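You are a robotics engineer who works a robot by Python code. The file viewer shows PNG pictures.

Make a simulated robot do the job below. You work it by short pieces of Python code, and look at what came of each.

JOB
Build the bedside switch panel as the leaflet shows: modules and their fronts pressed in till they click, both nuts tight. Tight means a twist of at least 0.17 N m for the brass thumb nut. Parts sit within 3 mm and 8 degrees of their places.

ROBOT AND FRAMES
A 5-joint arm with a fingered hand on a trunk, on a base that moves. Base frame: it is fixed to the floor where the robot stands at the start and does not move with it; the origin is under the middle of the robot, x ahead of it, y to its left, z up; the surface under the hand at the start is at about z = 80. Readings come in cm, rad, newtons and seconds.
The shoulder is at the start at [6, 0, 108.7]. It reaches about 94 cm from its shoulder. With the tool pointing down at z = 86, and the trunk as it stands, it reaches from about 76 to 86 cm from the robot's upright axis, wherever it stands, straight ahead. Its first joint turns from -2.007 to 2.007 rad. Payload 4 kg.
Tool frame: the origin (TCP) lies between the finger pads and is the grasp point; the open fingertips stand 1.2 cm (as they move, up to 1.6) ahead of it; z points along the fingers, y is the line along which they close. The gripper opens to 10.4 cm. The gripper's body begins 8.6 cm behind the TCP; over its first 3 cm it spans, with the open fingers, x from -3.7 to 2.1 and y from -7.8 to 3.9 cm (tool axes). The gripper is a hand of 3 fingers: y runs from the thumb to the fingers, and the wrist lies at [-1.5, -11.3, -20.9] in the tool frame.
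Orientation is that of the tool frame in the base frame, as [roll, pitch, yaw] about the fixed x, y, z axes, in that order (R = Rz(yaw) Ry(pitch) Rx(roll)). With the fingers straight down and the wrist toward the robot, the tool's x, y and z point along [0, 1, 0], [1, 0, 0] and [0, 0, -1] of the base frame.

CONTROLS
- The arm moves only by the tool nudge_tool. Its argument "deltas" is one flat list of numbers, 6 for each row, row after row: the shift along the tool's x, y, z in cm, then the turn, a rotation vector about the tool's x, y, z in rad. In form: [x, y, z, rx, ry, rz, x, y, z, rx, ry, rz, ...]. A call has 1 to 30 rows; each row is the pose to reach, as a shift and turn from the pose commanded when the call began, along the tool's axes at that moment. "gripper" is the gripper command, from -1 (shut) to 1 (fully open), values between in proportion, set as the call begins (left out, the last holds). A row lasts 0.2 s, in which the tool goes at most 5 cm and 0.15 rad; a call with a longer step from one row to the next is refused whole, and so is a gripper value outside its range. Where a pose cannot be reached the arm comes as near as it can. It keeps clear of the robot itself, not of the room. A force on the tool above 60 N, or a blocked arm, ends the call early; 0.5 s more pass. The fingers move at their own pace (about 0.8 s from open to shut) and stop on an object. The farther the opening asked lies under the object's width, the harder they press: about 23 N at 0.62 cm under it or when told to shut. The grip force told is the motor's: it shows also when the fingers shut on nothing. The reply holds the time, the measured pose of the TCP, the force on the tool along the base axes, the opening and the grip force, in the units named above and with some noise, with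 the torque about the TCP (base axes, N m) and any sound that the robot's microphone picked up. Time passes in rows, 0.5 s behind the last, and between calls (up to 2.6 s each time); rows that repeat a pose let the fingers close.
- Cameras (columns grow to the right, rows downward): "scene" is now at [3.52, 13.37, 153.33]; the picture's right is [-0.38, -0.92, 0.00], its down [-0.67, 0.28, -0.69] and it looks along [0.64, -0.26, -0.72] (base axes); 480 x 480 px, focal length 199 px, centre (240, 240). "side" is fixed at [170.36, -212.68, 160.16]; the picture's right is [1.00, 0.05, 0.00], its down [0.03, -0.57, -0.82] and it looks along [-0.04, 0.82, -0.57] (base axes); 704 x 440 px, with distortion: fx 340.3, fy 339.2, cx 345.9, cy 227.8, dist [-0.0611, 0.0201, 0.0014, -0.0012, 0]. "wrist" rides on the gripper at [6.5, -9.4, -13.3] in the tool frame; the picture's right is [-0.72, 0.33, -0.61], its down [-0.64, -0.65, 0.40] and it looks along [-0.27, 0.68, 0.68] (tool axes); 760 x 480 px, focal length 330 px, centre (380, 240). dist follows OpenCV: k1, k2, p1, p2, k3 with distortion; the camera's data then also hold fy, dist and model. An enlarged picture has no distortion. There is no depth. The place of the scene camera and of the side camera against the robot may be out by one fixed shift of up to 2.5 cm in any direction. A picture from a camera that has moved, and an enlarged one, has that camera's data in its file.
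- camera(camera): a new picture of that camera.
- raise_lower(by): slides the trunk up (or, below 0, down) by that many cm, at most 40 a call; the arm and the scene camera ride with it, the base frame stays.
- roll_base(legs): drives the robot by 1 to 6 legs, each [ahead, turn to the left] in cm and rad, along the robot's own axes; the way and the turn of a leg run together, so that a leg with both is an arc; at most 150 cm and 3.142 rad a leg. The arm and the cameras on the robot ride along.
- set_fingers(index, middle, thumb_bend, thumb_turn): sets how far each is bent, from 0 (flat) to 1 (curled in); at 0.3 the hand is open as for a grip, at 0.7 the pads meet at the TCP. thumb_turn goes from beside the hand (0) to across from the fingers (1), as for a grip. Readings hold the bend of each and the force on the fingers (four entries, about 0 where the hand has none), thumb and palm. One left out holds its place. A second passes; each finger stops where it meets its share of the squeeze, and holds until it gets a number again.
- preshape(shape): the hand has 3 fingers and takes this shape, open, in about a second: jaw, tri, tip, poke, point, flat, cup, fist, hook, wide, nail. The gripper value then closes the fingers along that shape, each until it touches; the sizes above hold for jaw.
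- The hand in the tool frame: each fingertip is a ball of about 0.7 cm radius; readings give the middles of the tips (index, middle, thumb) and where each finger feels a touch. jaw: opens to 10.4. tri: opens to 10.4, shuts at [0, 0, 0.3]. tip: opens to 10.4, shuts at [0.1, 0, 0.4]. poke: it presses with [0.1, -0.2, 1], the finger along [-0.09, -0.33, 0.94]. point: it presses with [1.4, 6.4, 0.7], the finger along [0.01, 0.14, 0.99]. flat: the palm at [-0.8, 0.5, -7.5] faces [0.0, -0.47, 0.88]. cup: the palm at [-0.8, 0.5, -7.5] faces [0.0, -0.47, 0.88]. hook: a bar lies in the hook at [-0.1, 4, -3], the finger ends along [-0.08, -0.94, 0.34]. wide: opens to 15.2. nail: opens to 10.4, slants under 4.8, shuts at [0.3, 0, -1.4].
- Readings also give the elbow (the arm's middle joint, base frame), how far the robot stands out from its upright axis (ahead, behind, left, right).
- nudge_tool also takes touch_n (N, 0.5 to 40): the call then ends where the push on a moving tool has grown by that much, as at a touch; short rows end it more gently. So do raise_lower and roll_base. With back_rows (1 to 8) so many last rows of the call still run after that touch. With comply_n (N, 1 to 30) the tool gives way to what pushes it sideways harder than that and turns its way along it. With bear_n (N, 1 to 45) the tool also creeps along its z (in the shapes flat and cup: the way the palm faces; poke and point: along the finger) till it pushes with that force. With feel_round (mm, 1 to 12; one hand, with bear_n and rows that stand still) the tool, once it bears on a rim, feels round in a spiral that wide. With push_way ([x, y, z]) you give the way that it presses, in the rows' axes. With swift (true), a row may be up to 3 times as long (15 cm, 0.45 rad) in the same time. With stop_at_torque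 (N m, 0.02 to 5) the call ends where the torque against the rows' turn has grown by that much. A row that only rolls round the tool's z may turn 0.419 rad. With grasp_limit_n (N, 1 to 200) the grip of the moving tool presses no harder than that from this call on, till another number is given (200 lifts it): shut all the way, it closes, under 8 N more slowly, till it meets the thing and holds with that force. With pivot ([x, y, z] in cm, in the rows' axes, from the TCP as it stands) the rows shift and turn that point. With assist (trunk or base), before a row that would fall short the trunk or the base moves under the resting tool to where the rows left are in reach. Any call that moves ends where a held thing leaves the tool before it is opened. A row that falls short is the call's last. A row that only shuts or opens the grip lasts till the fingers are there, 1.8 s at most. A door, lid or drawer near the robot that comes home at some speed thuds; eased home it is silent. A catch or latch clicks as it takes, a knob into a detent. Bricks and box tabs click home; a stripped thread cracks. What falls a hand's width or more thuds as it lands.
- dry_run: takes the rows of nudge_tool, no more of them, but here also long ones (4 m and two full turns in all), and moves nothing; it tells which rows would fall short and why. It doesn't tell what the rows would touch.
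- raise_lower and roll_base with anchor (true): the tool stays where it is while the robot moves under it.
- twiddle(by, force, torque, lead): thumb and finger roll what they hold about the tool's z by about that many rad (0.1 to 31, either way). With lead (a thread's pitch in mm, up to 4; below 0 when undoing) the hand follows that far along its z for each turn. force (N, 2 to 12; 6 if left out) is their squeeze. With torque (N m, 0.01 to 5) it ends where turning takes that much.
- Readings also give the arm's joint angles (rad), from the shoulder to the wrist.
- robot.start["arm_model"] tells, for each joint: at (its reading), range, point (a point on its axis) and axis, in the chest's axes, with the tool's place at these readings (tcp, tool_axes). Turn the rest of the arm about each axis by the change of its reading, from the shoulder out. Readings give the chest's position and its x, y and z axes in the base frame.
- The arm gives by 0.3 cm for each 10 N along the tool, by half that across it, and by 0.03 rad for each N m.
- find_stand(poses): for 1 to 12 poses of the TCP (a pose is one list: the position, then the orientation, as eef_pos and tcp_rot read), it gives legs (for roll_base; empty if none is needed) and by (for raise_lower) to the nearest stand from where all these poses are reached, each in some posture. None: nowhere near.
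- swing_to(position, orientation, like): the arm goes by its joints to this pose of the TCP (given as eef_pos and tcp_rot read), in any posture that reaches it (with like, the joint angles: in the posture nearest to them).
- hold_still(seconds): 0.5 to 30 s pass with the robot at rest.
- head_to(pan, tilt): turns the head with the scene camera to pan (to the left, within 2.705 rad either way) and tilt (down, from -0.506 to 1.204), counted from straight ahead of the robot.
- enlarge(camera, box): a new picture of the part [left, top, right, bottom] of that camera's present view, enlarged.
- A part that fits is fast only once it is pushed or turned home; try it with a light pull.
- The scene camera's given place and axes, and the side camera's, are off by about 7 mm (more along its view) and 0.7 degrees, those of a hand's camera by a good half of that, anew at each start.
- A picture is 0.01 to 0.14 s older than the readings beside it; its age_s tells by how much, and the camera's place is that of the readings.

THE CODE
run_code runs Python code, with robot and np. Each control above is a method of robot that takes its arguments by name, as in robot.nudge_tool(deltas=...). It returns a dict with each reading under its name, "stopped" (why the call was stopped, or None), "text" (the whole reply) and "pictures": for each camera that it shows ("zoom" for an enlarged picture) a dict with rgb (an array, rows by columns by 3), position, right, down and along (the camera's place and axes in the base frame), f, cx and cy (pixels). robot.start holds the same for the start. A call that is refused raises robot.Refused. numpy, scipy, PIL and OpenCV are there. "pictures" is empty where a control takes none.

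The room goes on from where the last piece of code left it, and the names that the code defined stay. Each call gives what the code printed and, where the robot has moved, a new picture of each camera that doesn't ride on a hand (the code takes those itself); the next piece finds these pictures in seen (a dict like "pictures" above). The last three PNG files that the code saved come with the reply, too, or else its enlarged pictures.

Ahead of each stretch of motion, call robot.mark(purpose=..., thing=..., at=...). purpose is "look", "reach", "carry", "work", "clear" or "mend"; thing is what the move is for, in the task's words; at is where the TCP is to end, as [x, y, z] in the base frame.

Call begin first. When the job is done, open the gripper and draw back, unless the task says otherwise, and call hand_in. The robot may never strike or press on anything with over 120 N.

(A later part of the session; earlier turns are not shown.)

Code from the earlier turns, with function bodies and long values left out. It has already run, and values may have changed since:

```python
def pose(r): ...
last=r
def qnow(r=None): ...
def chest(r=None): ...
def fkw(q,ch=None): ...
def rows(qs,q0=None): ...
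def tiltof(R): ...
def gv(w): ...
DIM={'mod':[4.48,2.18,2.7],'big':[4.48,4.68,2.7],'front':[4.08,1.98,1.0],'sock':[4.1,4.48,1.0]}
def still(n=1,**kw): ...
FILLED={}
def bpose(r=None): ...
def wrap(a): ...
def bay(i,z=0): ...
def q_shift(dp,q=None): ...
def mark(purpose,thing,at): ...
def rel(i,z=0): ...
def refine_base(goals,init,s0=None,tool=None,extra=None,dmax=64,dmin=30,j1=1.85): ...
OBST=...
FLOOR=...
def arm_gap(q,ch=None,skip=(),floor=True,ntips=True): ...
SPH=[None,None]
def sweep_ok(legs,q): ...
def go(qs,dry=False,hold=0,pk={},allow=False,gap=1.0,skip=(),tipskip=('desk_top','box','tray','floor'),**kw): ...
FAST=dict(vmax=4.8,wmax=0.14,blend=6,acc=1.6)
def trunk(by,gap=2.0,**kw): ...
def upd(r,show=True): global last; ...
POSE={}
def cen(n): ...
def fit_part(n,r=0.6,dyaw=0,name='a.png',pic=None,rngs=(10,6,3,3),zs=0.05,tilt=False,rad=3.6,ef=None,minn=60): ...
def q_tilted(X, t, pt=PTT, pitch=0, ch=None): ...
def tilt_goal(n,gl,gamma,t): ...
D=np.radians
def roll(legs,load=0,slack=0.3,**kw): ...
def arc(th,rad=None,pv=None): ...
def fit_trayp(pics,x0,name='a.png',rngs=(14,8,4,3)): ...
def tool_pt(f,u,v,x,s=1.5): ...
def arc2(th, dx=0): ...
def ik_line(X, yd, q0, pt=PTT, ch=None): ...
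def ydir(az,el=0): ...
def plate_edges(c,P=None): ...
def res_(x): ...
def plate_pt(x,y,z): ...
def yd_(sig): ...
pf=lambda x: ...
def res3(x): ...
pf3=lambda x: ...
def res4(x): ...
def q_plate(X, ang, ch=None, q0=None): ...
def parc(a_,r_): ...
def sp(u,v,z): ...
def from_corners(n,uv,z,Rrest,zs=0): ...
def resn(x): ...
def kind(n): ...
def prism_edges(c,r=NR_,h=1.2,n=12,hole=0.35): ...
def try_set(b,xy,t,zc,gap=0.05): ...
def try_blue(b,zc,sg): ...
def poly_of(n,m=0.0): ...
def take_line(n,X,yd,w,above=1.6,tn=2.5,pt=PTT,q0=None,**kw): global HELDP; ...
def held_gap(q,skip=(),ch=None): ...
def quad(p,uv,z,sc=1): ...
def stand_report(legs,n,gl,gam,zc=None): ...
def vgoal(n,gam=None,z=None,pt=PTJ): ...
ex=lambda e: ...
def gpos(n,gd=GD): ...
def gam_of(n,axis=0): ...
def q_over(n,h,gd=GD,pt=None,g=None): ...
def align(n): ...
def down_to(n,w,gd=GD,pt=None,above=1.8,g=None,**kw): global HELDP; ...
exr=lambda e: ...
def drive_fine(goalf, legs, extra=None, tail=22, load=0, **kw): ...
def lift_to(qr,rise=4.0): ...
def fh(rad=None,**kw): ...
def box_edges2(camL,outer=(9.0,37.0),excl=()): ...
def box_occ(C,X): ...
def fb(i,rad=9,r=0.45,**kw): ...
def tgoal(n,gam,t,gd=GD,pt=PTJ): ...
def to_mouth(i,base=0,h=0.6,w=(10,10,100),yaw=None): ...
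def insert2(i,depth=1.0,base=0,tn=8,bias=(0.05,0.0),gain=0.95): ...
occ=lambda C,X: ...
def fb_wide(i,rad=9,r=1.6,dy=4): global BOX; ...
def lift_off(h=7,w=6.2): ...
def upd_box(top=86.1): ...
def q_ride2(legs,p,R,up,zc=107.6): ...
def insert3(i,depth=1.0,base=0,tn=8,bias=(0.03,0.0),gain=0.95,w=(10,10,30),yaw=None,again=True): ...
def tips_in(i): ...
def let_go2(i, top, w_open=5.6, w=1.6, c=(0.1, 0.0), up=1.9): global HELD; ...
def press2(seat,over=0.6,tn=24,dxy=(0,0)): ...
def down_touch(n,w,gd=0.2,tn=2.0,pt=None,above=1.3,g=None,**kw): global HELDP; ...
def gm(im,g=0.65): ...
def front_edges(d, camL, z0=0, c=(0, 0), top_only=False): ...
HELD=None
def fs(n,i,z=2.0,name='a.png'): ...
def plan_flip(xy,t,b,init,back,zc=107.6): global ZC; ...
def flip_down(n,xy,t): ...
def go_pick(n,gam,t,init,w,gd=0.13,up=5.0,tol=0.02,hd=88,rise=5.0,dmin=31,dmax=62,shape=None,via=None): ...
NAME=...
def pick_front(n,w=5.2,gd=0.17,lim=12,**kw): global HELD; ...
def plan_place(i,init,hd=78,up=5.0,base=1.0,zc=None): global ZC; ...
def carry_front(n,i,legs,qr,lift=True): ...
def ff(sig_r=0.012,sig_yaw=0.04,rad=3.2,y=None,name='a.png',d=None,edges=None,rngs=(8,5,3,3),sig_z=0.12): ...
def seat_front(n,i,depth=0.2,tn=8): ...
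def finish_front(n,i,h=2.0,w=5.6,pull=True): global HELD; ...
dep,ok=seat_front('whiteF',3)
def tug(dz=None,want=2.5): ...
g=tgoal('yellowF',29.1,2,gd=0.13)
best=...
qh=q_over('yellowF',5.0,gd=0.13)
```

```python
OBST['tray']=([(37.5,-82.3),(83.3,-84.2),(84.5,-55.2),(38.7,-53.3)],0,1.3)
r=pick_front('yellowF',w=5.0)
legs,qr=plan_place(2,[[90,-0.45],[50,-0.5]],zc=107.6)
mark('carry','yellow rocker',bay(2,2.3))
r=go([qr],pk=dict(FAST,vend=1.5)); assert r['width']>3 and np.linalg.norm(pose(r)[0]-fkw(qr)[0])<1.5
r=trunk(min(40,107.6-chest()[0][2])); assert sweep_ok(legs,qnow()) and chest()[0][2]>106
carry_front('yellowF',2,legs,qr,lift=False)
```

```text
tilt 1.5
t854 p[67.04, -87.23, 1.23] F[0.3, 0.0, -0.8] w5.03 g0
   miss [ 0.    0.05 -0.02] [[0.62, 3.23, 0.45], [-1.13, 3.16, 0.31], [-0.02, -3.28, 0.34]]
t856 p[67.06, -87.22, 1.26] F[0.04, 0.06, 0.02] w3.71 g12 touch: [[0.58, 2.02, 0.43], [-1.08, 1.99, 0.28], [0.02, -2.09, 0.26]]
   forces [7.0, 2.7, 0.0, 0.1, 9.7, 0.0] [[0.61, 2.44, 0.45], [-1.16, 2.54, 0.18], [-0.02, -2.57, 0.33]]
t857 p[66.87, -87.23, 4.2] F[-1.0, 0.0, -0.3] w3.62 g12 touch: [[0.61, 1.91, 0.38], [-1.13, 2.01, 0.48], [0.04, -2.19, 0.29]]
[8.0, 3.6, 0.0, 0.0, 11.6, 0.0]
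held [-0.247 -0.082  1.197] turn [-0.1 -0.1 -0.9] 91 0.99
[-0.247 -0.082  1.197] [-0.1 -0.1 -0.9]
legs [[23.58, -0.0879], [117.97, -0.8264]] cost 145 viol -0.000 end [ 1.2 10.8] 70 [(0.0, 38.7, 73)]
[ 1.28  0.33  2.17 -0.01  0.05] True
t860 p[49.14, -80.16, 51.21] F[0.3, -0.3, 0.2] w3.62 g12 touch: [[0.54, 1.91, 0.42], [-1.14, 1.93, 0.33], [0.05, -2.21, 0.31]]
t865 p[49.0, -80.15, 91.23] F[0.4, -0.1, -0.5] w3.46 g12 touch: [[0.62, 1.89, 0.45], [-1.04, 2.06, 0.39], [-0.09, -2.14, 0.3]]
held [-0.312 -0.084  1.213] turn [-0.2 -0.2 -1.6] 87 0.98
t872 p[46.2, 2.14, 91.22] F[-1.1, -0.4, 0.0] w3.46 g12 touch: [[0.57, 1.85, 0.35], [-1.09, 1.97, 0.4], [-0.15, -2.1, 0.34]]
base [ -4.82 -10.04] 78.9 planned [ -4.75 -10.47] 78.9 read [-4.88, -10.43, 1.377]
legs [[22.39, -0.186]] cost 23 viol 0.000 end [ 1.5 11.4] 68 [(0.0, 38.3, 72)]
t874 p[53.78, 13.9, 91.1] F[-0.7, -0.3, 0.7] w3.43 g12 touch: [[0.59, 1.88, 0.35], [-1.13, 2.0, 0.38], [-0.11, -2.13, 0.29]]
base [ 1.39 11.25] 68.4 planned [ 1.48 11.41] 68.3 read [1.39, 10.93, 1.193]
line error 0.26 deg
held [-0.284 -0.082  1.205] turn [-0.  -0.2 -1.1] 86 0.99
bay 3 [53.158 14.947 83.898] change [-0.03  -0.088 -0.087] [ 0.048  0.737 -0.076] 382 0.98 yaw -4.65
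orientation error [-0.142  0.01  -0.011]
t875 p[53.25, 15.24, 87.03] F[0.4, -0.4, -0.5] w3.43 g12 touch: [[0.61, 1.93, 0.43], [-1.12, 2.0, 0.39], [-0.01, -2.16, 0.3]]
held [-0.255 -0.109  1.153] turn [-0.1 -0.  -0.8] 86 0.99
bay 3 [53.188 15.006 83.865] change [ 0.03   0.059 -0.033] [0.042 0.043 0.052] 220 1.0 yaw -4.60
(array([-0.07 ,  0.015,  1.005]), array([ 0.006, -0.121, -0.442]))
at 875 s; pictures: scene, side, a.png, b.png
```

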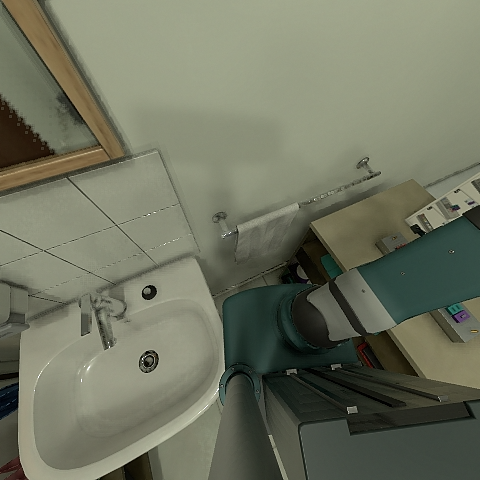

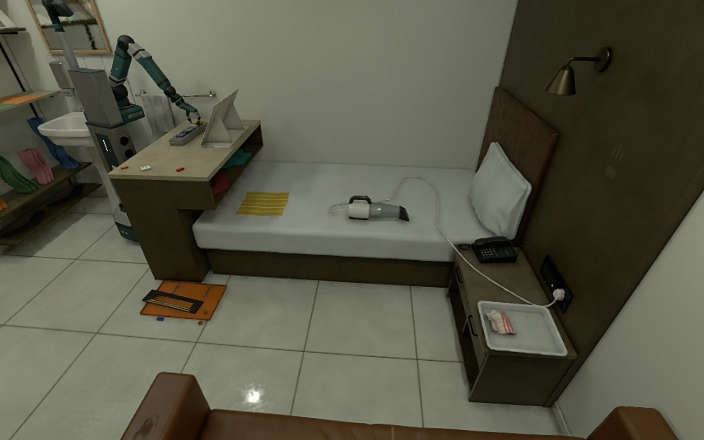

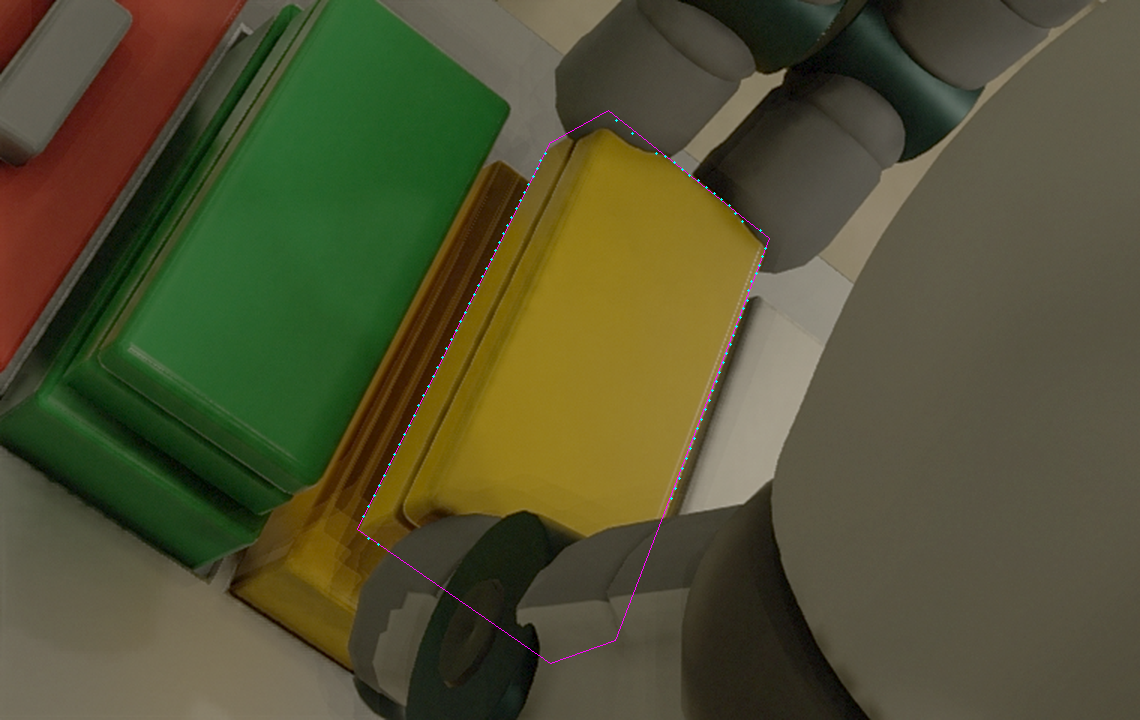

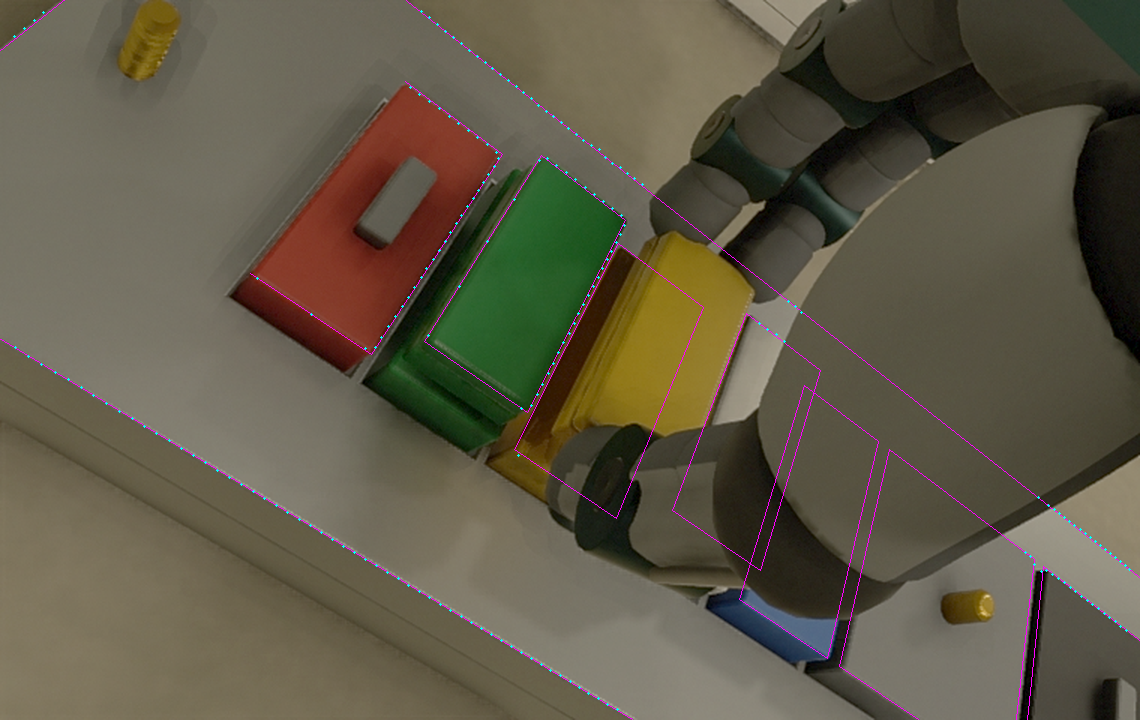

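```python
dep,ok=seat_front('yellowF',2)
if ok: finish_front('yellowF',2)
else: ff(); fb(2,rad=7); print(rel(2,1.0))
```

```text
left [-0.3  0.  -0. ]
t877 p[53.29, 15.32, 86.18] F[-0.9, 1.6, 6.0] w3.49 g12 touch: [[0.64, 1.94, 0.43], [-1.15, 1.89, 0.25], [0.01, -2.2, 0.2]] heard: snap
   in by -0.16
snap [7.6, 2.9, 0.0, 0.1, 12.2, 0.0]
t878 p[53.31, 15.11, 86.27] F[-0.23, -0.1, -3.7] w3.43 g12 touch: [[0.54, 1.91, 0.43], [-1.05, 1.88, 0.46], [-0.08, -2.23, 0.3]]
t879 p[53.32, 15.1, 86.27] F[-0.27, 0.18, -0.37] w5.49 g0
t880 p[53.43, 15.12, 92.56] F[0.8, 0.0, -0.2] w5.49 g0
bay 3 [53.305 14.951 84.071] change [ 0.117 -0.055  0.205] [0.025 1.002 0.007] 367 0.98 yaw -4.59
at 880 s; pictures: scene, side, b.png
```

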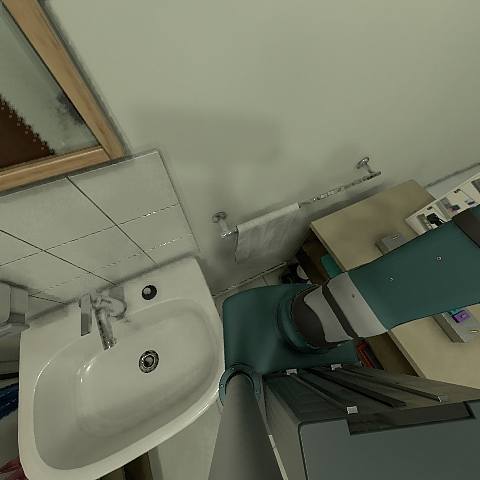

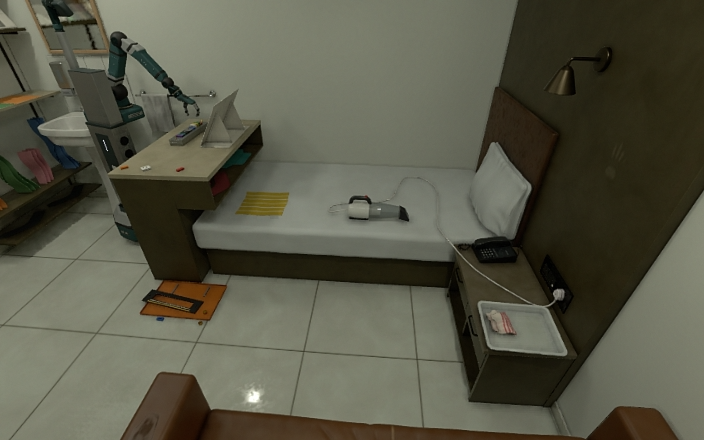

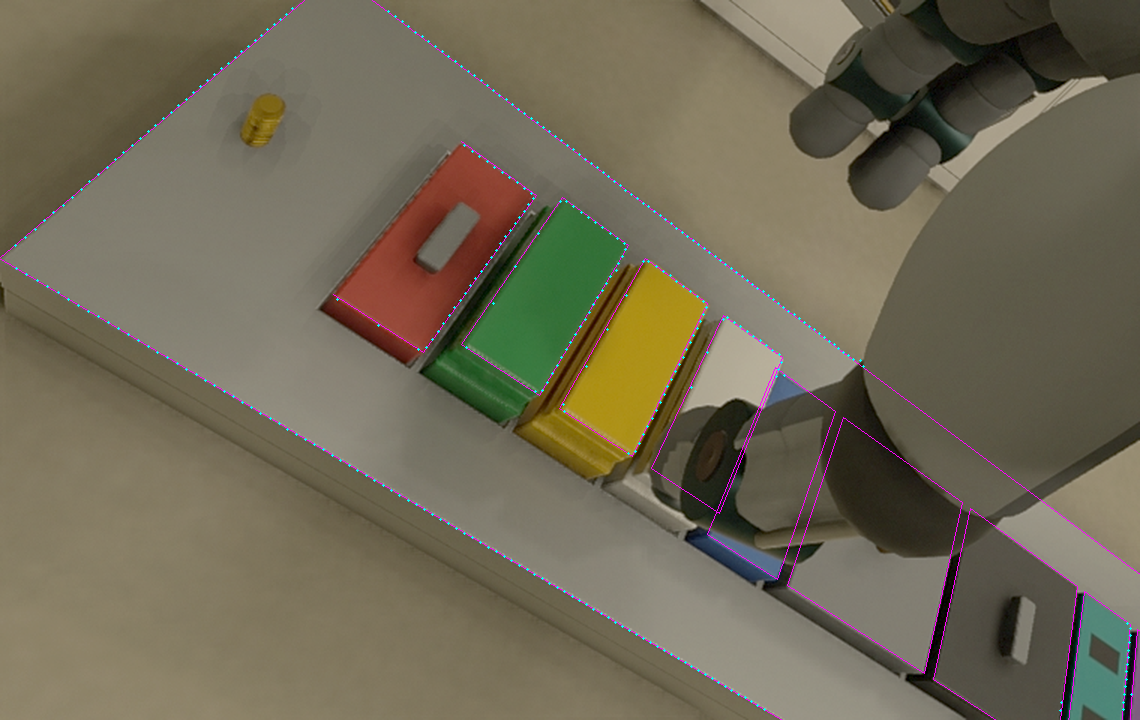

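```python
print(POSE['redF'][1])
g=tgoal('redF',62.7,4,gd=0.13); best=None
for init in ([[-60,0.5],[-95,0.7]],[[-90,0.6],[-65,0.6]]):
    SPH[1]=None; l=refine_base([(*g,0.02)],init,tool=qnow(),dmax=66.5,dmin=36,extra=lambda e:3*abs(wrap(e[2]-D(135))))
    if l and best is None: best=l
assert best
mark('reach','red rocker',g[0])
r=roll(best)
qh=q_over('redF',5.0,gd=0.13); print(qh.round(2),tiltof(fkw(qh)[1]),arm_gap(qh))
r=go([qh],pk=dict(FAST,vend=0.8),gripper=gv(5.6))
p=fit_part('redF',r=1.0,dyaw=7.5,rad=3.0)
```

```text
[ 70.4   -46.497  79.961]
legs [[-45.76, 0.1299], [-122.84, 1.7279]] cost 180 viol -0.005 end [  50.  -120.5] 175 [(1.2, 66.5, 106)]
legs [[-30.07, -0.0519], [-140.65, 1.9083]] cost 183 viol -0.000 end [  50.  -120.5] 175 [(1.2, 66.5, 106)]
t889 p[32.09, -72.16, 92.59] F[-0.4, 0.2, -0.4] w5.49 g0 cut short: leg 2
base [  50.01 -121.  ] 174.2 planned [  49.99 -120.5 ] 174.9 read [49.8, -121.17, 3.038]
[1.84 1.17 0.8  0.52 0.14] 4.826784621490317 (4.1, 'redF', 'thumb')
t892 p[70.08, -46.38, 85.99] F[0.1, -0.1, -0.4] w5.49 g0
redF centre [ 70.153 -46.399  80.509] moved [-0.248  0.099  0.047] turn [0.2] x axis az 62.9 140 0.95
at 892 s; pictures: scene, side, a.png
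```

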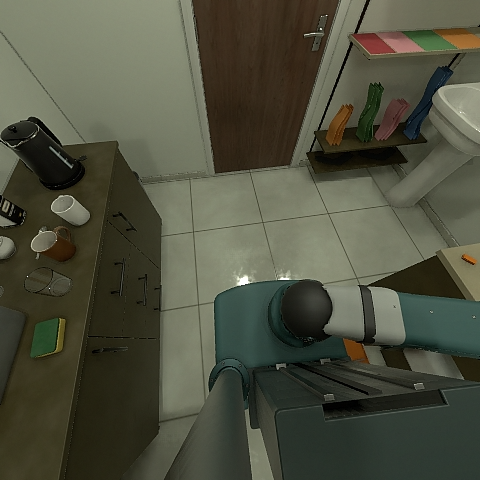

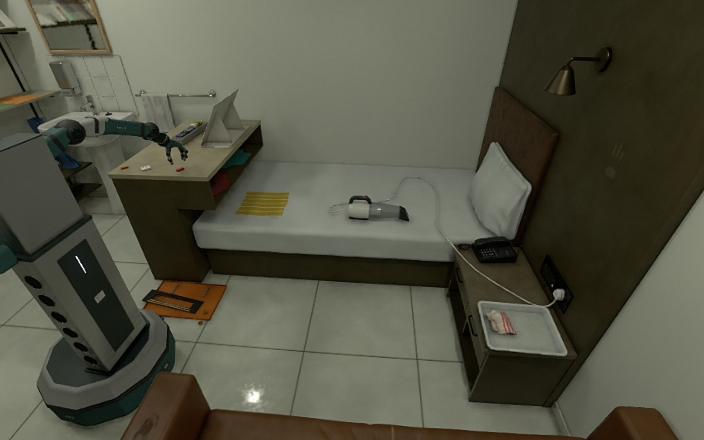

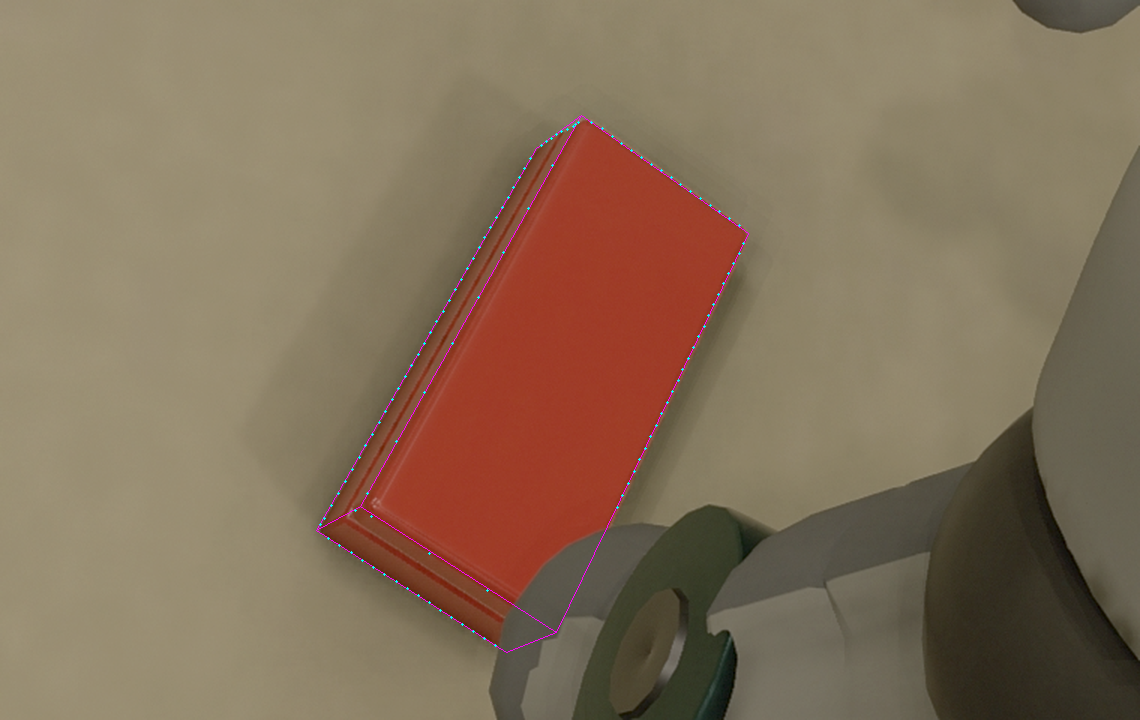

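```python
r=pick_front('redF',w=5.2)
legs,qr=plan_place(0,[[115,-1.6],[55,-0.1]])
carry_front('redF',0,legs,qr)
```

```text
tilt 4.7
t894 p[70.13, -46.24, 81.25] F[-0.8, 0.3, 0.2] w5.17 g0 touch: [None, [-1.49, 3.24, 1.18], None]
   miss [0.12 0.03 0.03] [[0.6, 3.28, 0.37], [-1.12, 3.37, 0.39], [-0.04, -3.38, 0.33]]
t896 p[70.13, -46.26, 81.26] F[-0.25, 0.16, 0.41] w3.56 g12 touch: [[0.6, 2.0, 0.39], [-1.24, 2.08, 0.52], [-0.02, -2.1, 0.26]]
   forces [7.4, 4.5, 0.0, 0.0, 11.1, 0.1] [[0.62, 2.53, 0.38], [-1.12, 2.51, 0.36], [0.01, -2.58, 0.32]]
t897 p[70.16, -46.39, 84.18] F[-0.7, 0.8, 0.1] w3.56 g12 touch: [[0.63, 1.93, 0.44], [-1.09, 2.01, 0.27], [-0.03, -2.23, 0.34]]
[7.8, 3.6, 0.0, 0.0, 11.5, 0.1]
held [-0.327 -0.077  1.197] turn [-0.1 -0.3 -0.6] 90 0.97
[-0.327 -0.077  1.197] [-0.1 -0.3 -0.6]
legs [[123.47, -1.7714], [43.51, 0.0917]] cost 177 viol -0.000 end [ 1.3 11. ] 78 [(0.0, 39.7, 77)]
[1.34 0.35 2.14 0.   0.14] True
t900 p[35.13, -69.81, 91.25] F[0.6, -0.5, -1.2] w3.54 g12 touch: [[0.62, 2.01, 0.35], [-1.1, 1.97, 0.34], [0.03, -2.05, 0.27]]
held [-0.281 -0.092  1.123] turn [-0.1  0.3 -0.5] 87 0.99
t908 p[49.61, -3.51, 91.47] F[-0.3, 0.4, 0.0] w3.51 g12 touch: [[0.58, 2.02, 0.4], [-1.07, 2.05, 0.31], [-0.04, -2.06, 0.33]] cut short: leg 1
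base [-3.22 -9.98] 75.0 planned [ -3.77 -10.17] 75.3 read [-2.99, -10.18, 1.311]
legs [[22.18, 0.0464]] cost 22 viol 0.000 end [ 2.  11.6] 78 [(0.0, 39.0, 77)]
t910 p[54.45, 19.84, 91.38] F[-0.1, -0.3, 0.7] w3.51 g12 touch: [[0.51, 1.99, 0.41], [-1.06, 2.01, 0.3], [0.08, -2.17, 0.28]]
base [ 1.97 10.98] 77.6 planned [ 2.02 11.57] 77.7 read [2.18, 11.06, 1.358]
line error 0.88 deg
held [-0.273 -0.059  1.146] turn [ 0.1 -0.2 -0.6] 84 0.99
bay 1 [53.56  19.935 84.054] change [-0.145 -0.001 -0.016] [-0.025  0.956  0.132] 241 0.97 yaw -4.46
orientation error [0.006 0.    0.   ]
t912 p[53.71, 20.14, 87.09] F[0.0, 0.3, -0.3] w3.51 g12 touch: [[0.61, 1.99, 0.35], [-1.16, 1.99, 0.24], [0.0, -2.16, 0.26]]
held [-0.255 -0.086  1.101] turn [-0.1  0.1 -0.5] 85 0.98
bay 1 [53.679 20.036 84.052] change [ 0.119  0.101 -0.002] [-0.021  0.397 -0.171] 201 0.98 yaw -4.63
(array([-0.062, -0.052,  0.918]), array([ 0.294, -0.221,  0.162]))
at 912 s; pictures: scene, side, a.png, b.png
```

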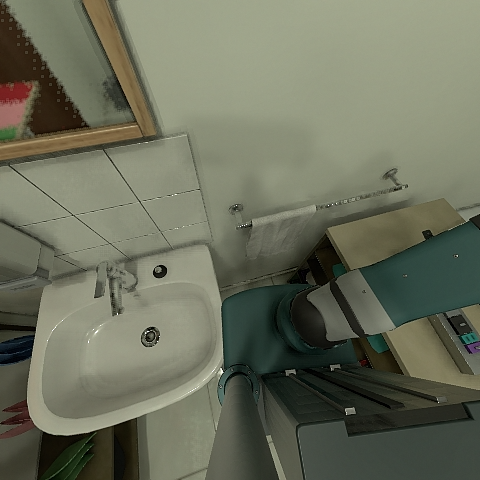

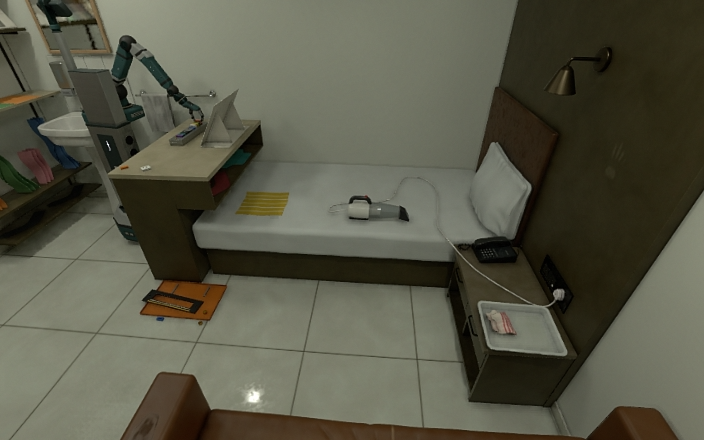

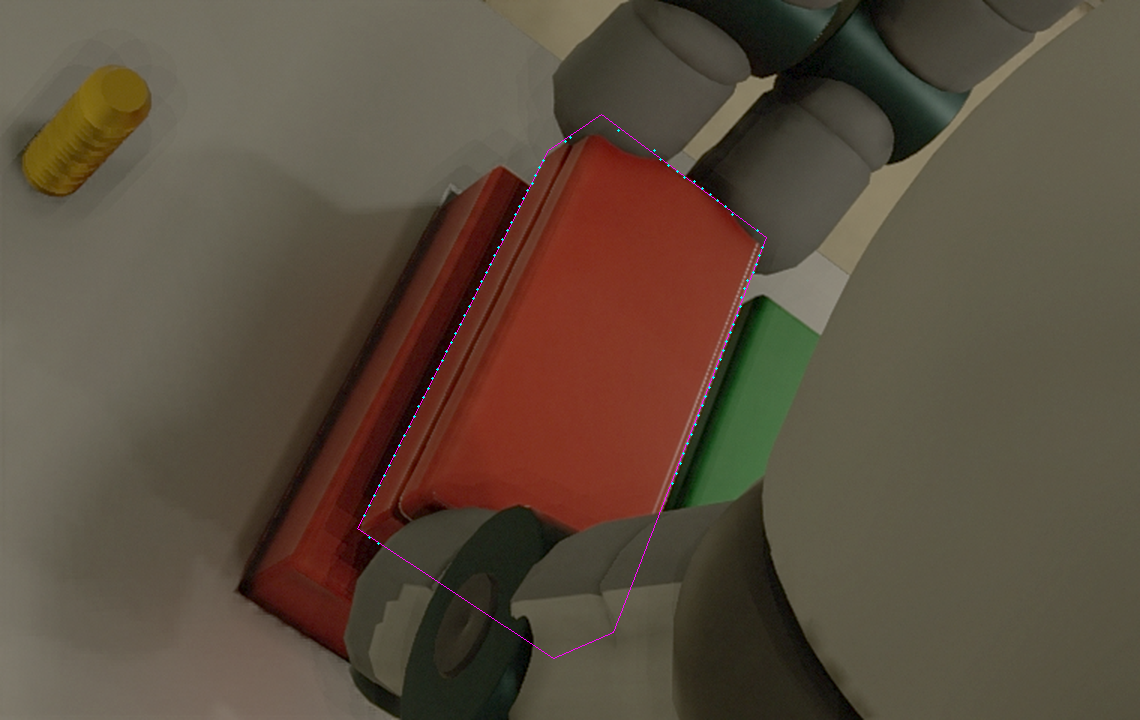

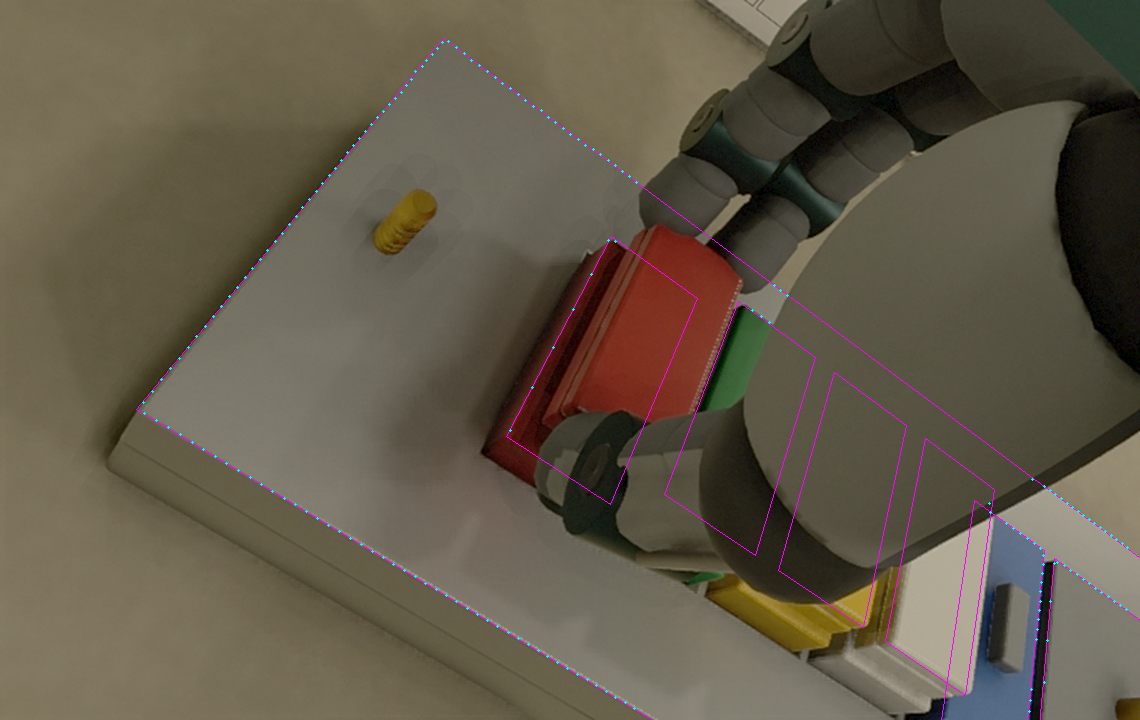

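```python
import time, inspect
dep,ok=seat_front('redF',0)
print(dep,ok)
```

```text
   left [0.4 0.  0. ]
t913 p[53.72, 20.17, 86.2] F[-1.2, -0.2, 6.3] w3.52 g12 touch: [[0.61, 1.94, 0.37], [-1.21, 1.89, 0.34], [-0.03, -2.06, 0.28]] heard: snap
   in by -0.03
snap [7.0, 3.9, 0.1, 0.0, 12.5, 0.1]
-0.02882637887491057 True
at 913 s; pictures: scene, side
```

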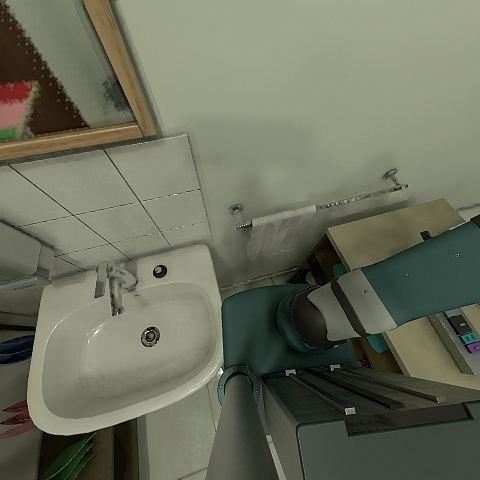

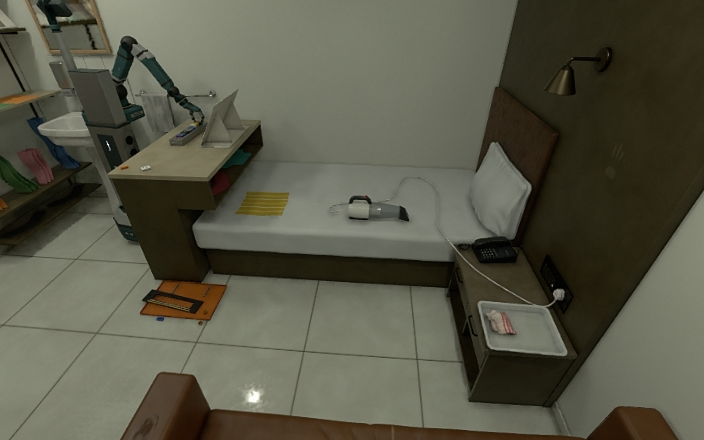

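```python
finish_front('redF',0)
```

```text
t914 p[53.73, 20.13, 86.35] F[0.05, -0.35, -4.61] w3.50 g12 touch: [[0.57, 1.97, 0.43], [-1.13, 2.04, 0.29], [-0.02, -2.09, 0.29]]
t915 p[53.74, 20.14, 86.36] F[-0.21, 0.06, -0.73] w5.50 g0
t917 p[53.7, 20.21, 92.55] F[-0.2, 1.2, -1.2] w5.49 g0
bay 1 [53.564 20.079 84.001] change [-0.114  0.043 -0.052] [0.033 1.076 0.006] 250 0.95 yaw -4.63
at 917 s; pictures: scene, side, b.png
```

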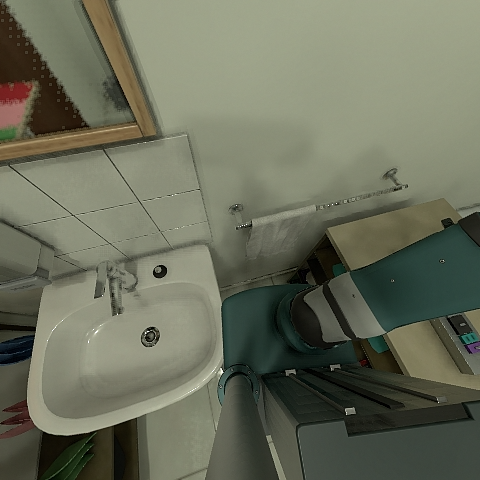

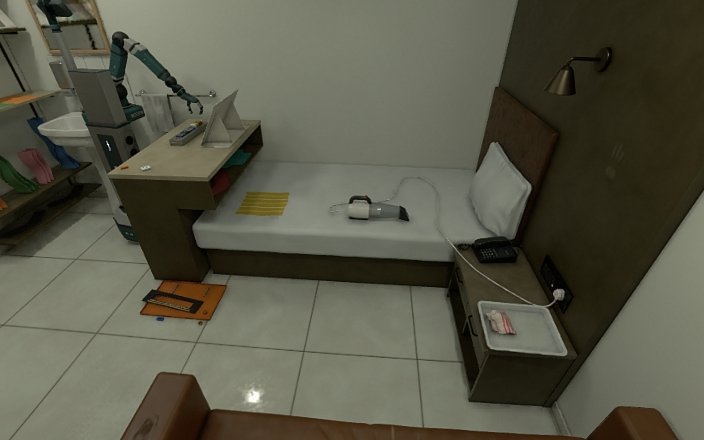

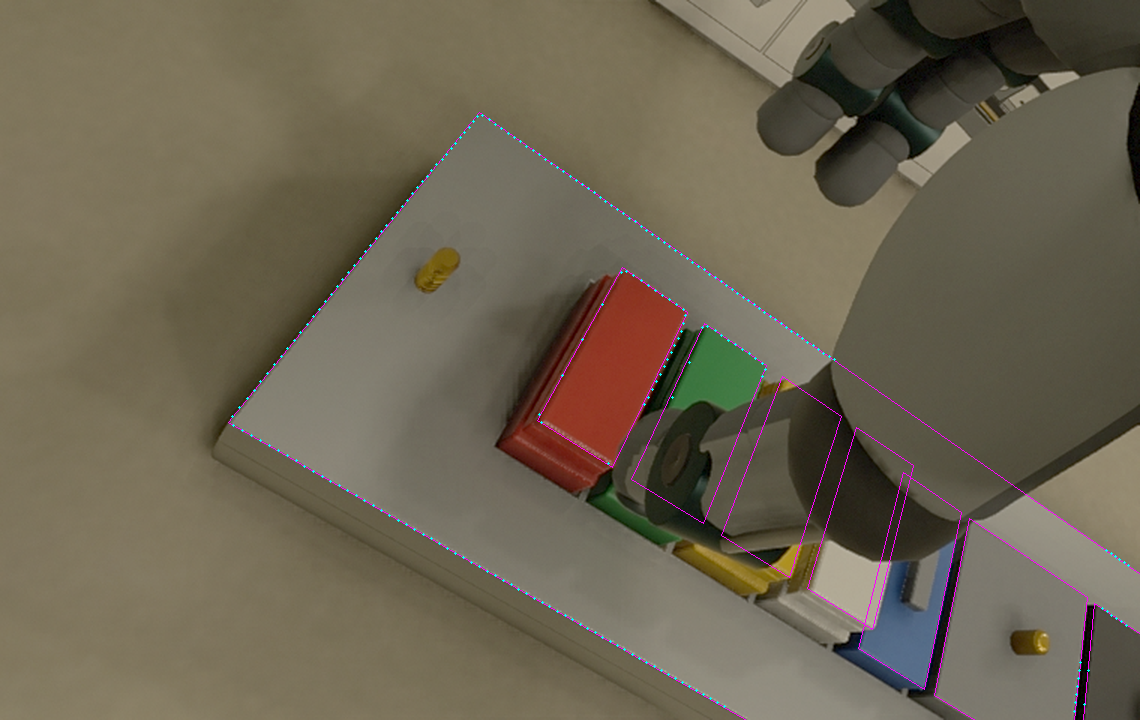

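```python
print(OBST.keys() if isinstance(OBST,dict) else OBST); print(FLOOR); print(POSE); print(DIM); print(bpose(), chest(), qnow())
```

```text
dict_keys(['desk_top', 'desk_body', 'desk_shelf', 'bed', 'night', 'sofa', 'chest', 'bin', 'wallW', 'wallS', 'wallE', 'wallN', 'shelves', 'sink', 'ped', 'tap', 'towel', 'leaf1', 'leaf2', 'leaf3', 'box', 'tray', 'plinth', 'sofaback', 'handles', 'staged', 'plate', 'orangeF'])
{'knob': (229, -156), 'blueF': (52.8, -84)}
{'socketF': (array([[ 0.742,  0.671,  0.   ],
       [-0.671,  0.742,  0.   ],
       [ 0.   ,  0.   ,  1.   ]]), array([ 49.96 , -45.792,  80.12 ])), 'blueF': (array([[ 0.997, -0.08 ,  0.   ],
       [-0.08 , -0.997,  0.   ],
       [ 0.   ,  0.   , -1.   ]]), array([ 52.812, -85.053,   1.005])), 'nutB': (array([[1., 0., 0.],
       [0., 1., 0.],
       [0., 0., 1.]]), array([ 77.9, -79. ,   0.4])), 'orangeF': (array([[ 0.767, -0.642,  0.   ],
       [ 0.642,  0.767,  0.   ],
       [ 0.   ,  0.   ,  1.   ]]), array([ 36.52, -45.  ,  80.  ]))}
{'mod': [4.48, 2.18, 2.8], 'big': [4.48, 4.68, 2.8], 'front': [4.08, 1.98, 1.0], 'sock': [4.1, 4.48, 1.0], 'plate': [38.0, 10.0, 1.52], 'nut': [2.44, 2.44, 1.2], 'knob': [3.0, 3.0, 1.35]}
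[ 2.002 11.136  1.354] (array([  2.002,  11.136, 107.515]), array([[ 0.215, -0.977,  0.   ],
       [ 0.977,  0.215,  0.   ],
       [ 0.   ,  0.   ,  1.   ]])) [1.33  0.309 2.159 0.028 0.143]
at 917 s; pictures: none, as the robot has not moved
```

```python
g=tilt_goal('blueF',[-1.3,0,0.22],D(85.4),D(-39)); g=(g[0]+[0,-1.8,0],g[1])
SPH[1]=None
legs=refine_base([(*g,0.01)],[[-25,0.0],[-50,0.3],[-65,0.2]],dmax=200,dmin=0,extra=lambda e:0.05*((e[0]-9)**2+(e[1]+123)**2))
```

```text
legs [[-62.04, 0.2247], [-19.12, 0.1503], [-61.34, 0.3101]] cost 147 viol -0.000 end [  16.  -127.6] 117 [(-0.6, 35.7, 72)]
at 917 s; pictures: none, as the robot has not moved
```

```python
SPH[1]=None
for tx,ty in((9,-123),(14,-126),(4,-128)):
    legs=refine_base([(*g,0.01)],[[-62,0.2],[-20,0.15],[-60,0.3]],tool=qnow(),dmax=43,dmin=34,extra=lambda e:0.05*((e[0]-tx)**2+(e[1]-ty)**2))
    if legs: stand_report(legs,'blueF',[-1.3,1.8,0.22],85.4,zc=67.6)
l2=refine_base([(*g,0.01)],[[-62,0.2],[-80,0.4]],tool=qnow(),dmax=43,dmin=34)
if l2: stand_report(l2,'blueF',[-1.3,1.8,0.22],85.4,zc=67.6)
print(last['fingertips'])
```

```text
legs [[-61.56, 0.2224], [-19.61, 0.1528], [-61.33, 0.3102]] cost 147 viol -0.000 end [  16.  -127.6] 117 [(-0.6, 35.7, 72)]
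[[-61.56, 0.2224], [-19.61, 0.1528], [-61.33, 0.3102]] [  16.  -127.6] 117 [ 1.25  1.88  1.24 -0.89 -0.94] err 0.000 t -39.4 (1.4, 'tray', 'knI')
legs [[-61.82, 0.2228], [-19.87, 0.1551], [-60.37, 0.3491]] cost 144 viol -0.000 end [  17.  -126.7] 119 [(-0.6, 34.6, 74)]
[[-61.82, 0.2228], [-19.87, 0.1551], [-60.37, 0.3491]] [  17.  -126.7] 119 [ 1.29  1.88  1.28 -0.92 -0.94] err 0.000 t -39.4 (1.4, 'tray', 'knI')
legs [[-62.92, 0.2364], [-21.5, 0.1465], [-60.23, 0.133]] cost 149 viol -0.000 end [  11.7 -131.3] 107 [(-0.6, 40.4, 62)]
[[-62.92, 0.2364], [-21.5, 0.1465], [-60.23, 0.133]] [  11.7 -131.3] 107 [ 1.08  1.92  1.06 -0.74 -0.94] err 0.000 t -39.5 (1.4, 'tray', 'knI')
legs [[-60.1, 0.222], [-81.69, 0.5386]] cost 143 viol -0.000 end [  17.6 -126.2] 121 [(-0.6, 34.0, 76)]
[[-60.1, 0.222], [-81.69, 0.5386]] [  17.6 -126.2] 121 [ 1.32  1.88  1.3  -0.94 -0.94] err 0.000 t -39.4 (1.4, 'tray', 'knI')
[[0.55, 3.57, 0.42], [-1.06, 3.49, 0.32], [0.04, -3.61, 0.29]]
at 917 s; pictures: none, as the robot has not moved
```

```python
mark('reach',NAME['blueF'] if 'blueF' in NAME else 'blue rocker',g[0])
print(NAME)
legs=refine_base([(*g,0.01)],[[-62,0.2],[-80,0.4]],tool=qnow(),dmax=43,dmin=35)
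roll(legs); print(bpose())
chl=(chest()[0]+[0,0,-40],chest()[1])
X=POSE['blueF'][1]+[0,0,0]
qr=q_tilted(np.r_[X[0]-2.5,X[1]-1.5,8.0],D(-39),ch=chl)
print(qr.round(2),fkw(qr)[0],arm_gap(qr),arm_gap(qr,chl))
go([qr],pk=FAST,dry=True)
```

```text
{'whiteF': 'white rocker', 'blueF': 'blue rocker', 'redF': 'red rocker', 'yellowF': 'yellow rocker', 'orangeF': 'orange front', 'socketF': 'socket face', 'knob': 'knob'}
legs [[-61.25, 0.2299], [-80.94, 0.5016]] cost 144 viol -0.000 end [  16.7 -127. ] 119 [(-0.6, 35.0, 75)]
t924 p[49.14, -85.39, 92.48] F[0.8, -0.1, 0.2] w5.49 g0
base [  16.43 -126.33] 118.9 planned [  16.69 -126.98] 119.5 read [16.8, -126.09, 2.079]
[  16.428 -126.332    2.075]
[ 1.28  1.65  1.59 -1.   -0.93] [ 50.168 -86.492  48.343] (20.3, 'own base', 'thumb') (2.9, 'own base', 'f3')
12 (20.3, 'own base', 'thumb') every row is in reach
at 924 s; pictures: scene, side
```

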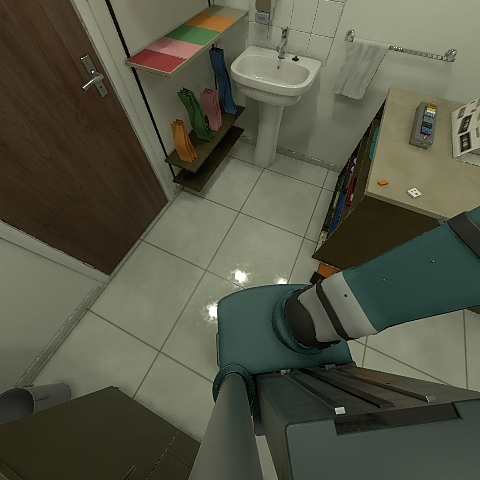

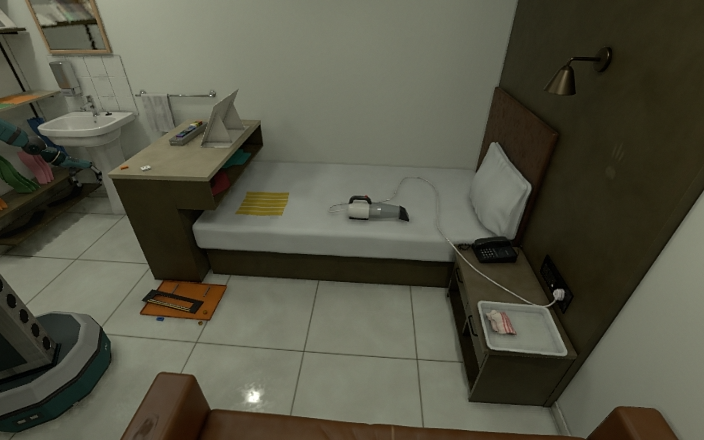

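```python
upd(robot.preshape(shape='tip'))
r=go([qr],pk=FAST,gripper=gv(3.0))
trunk(-40)
print(last['fingertips'],arm_gap(qnow()))
p=fit_part('blueF',r=1.2,dyaw=6,rad=3.0)
```

```text
t925 p[49.17, -85.44, 92.49] F[1.2, 0.0, 0.2] w9.82 g0
t928 p[50.18, -86.29, 48.34] F[-0.8, 0.0, 0.6] w3.23 g0
t934 p[50.26, -86.32, 8.51] F[-0.5, -0.3, 0.0] w3.23 g0
[[0.0, 2.24, 0.31], [-0.91, -0.37, -4.62], [0.01, -2.26, 0.25]] (3.0, 'own base', 'f3')
blueF centre [ 52.812 -85.053   0.505] moved [ 0. -0. -0.] turn [-0.] x axis az -4.6 156 0.92
at 934 s; pictures: scene, side, a.png
```

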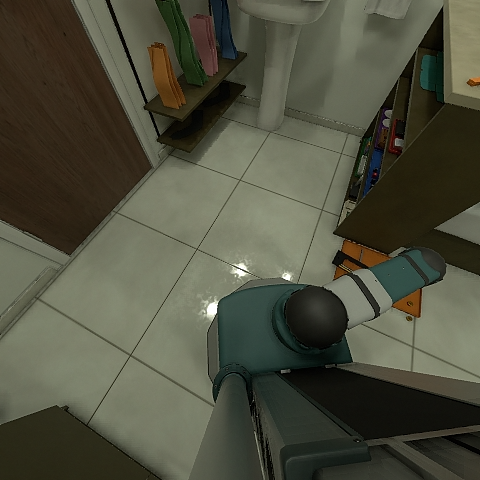

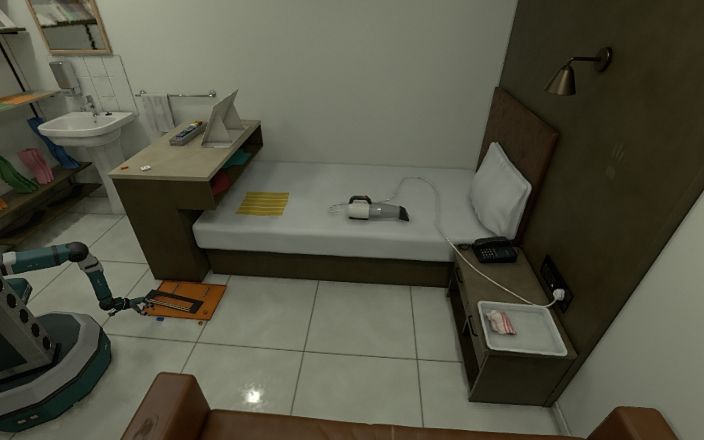

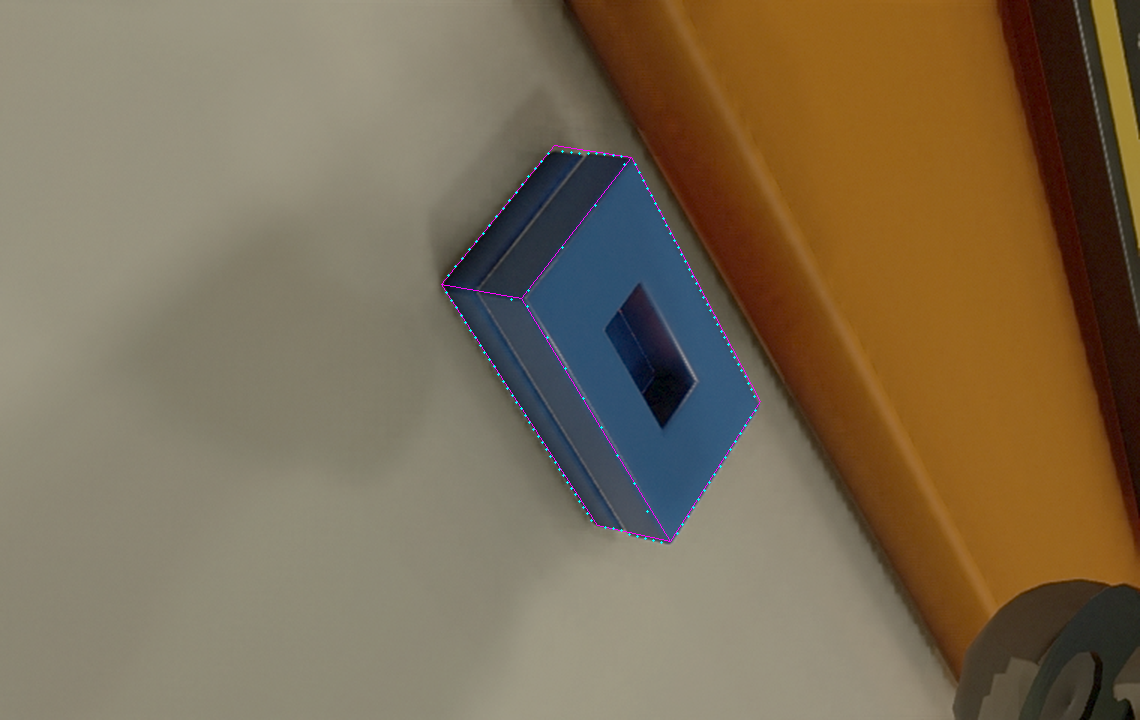

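```python
c=cen('blueF'); ti=np.array(last['fingertips'][0]); south=-np.array([np.sin(D(4.6)),np.cos(D(4.6)),0])
qa=q_tilted(np.r_[c[:2],2.8],D(-39),pt=ti); qb=q_tilted(np.r_[c[:2],1.35],D(-39),pt=ti)
print(arm_gap(qb,ntips=False),fkw(qb)[1][:,1])
mark('mend','blue rocker',fkw(qb)[0]+2*south)
r=go([qa,qb],pk=dict(vmax=1.5,vend=0.12,acc=0.3,blend=1.0),touch_n=2.5)
p,R=pose(r); print(p+R@ti,r['finger forces'],r['stopped'])
```

```text
(1.9, 'tray', 'knI') [0.12  0.993 0.   ]
t938 p[52.31, -87.21, 2.09] F[0.0, -0.3, 1.2] w2.97 g0 touch: [[0.24, 2.37, 0.9], None, None] stopped: stopped in row 10: the force on the tool changed by as much as was asked; the commanded pose now lies on the r
[ 52.768 -85.008   1.854] [1.8, 0.1, 0.0, 0.1, 0.0, 0.0] stopped in row 10: the force on the tool changed by as much as was asked; the commanded pose now lies on the row's line, as far along as the tool got
at 938 s; pictures: scene, side
```

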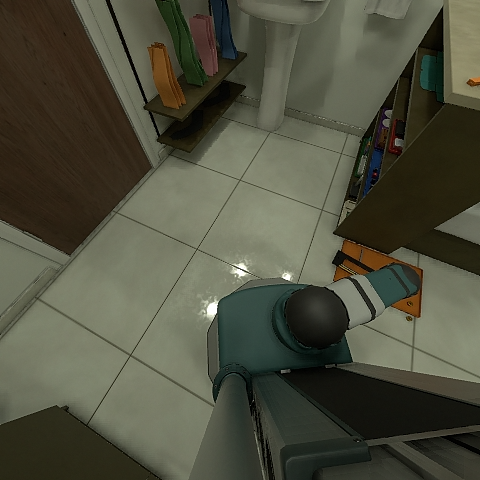

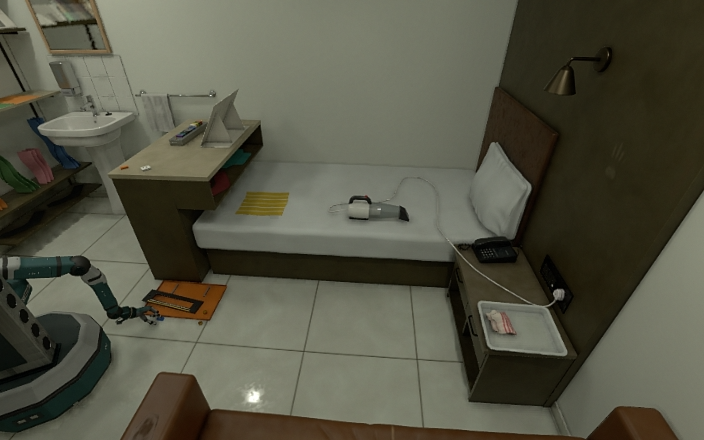

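```python
q1=q_shift(south*0.3+[0,0,-0.08]); q2=q_shift(south*2.1+[0,0,-0.08]); q3=q_shift(south*2.1+[0,0,1.0]); q4=q_shift(south*1.2+[-1.4,0,2.2])
r=go([q1,q2,q3,q4],pk=dict(vmax=0.7,vend=0.5,acc=0.3,blend=0.3),gap=0.5)
POSE['blueF']=(POSE['blueF'][0],POSE['blueF'][1]+south*1.9)
p=fit_part('blueF',r=1.2,dyaw=15,rad=3.0,zs=0.15)
```

```text
t940 p[50.72, -88.45, 4.33] F[-0.5, -0.3, 0.7] w3.07 g0
blueF centre [ 52.615 -86.917   0.715] moved [-0.045  0.03   0.209] turn [1.4] x axis az -3.2 157 0.94
at 940 s; pictures: scene, side, a.png
```

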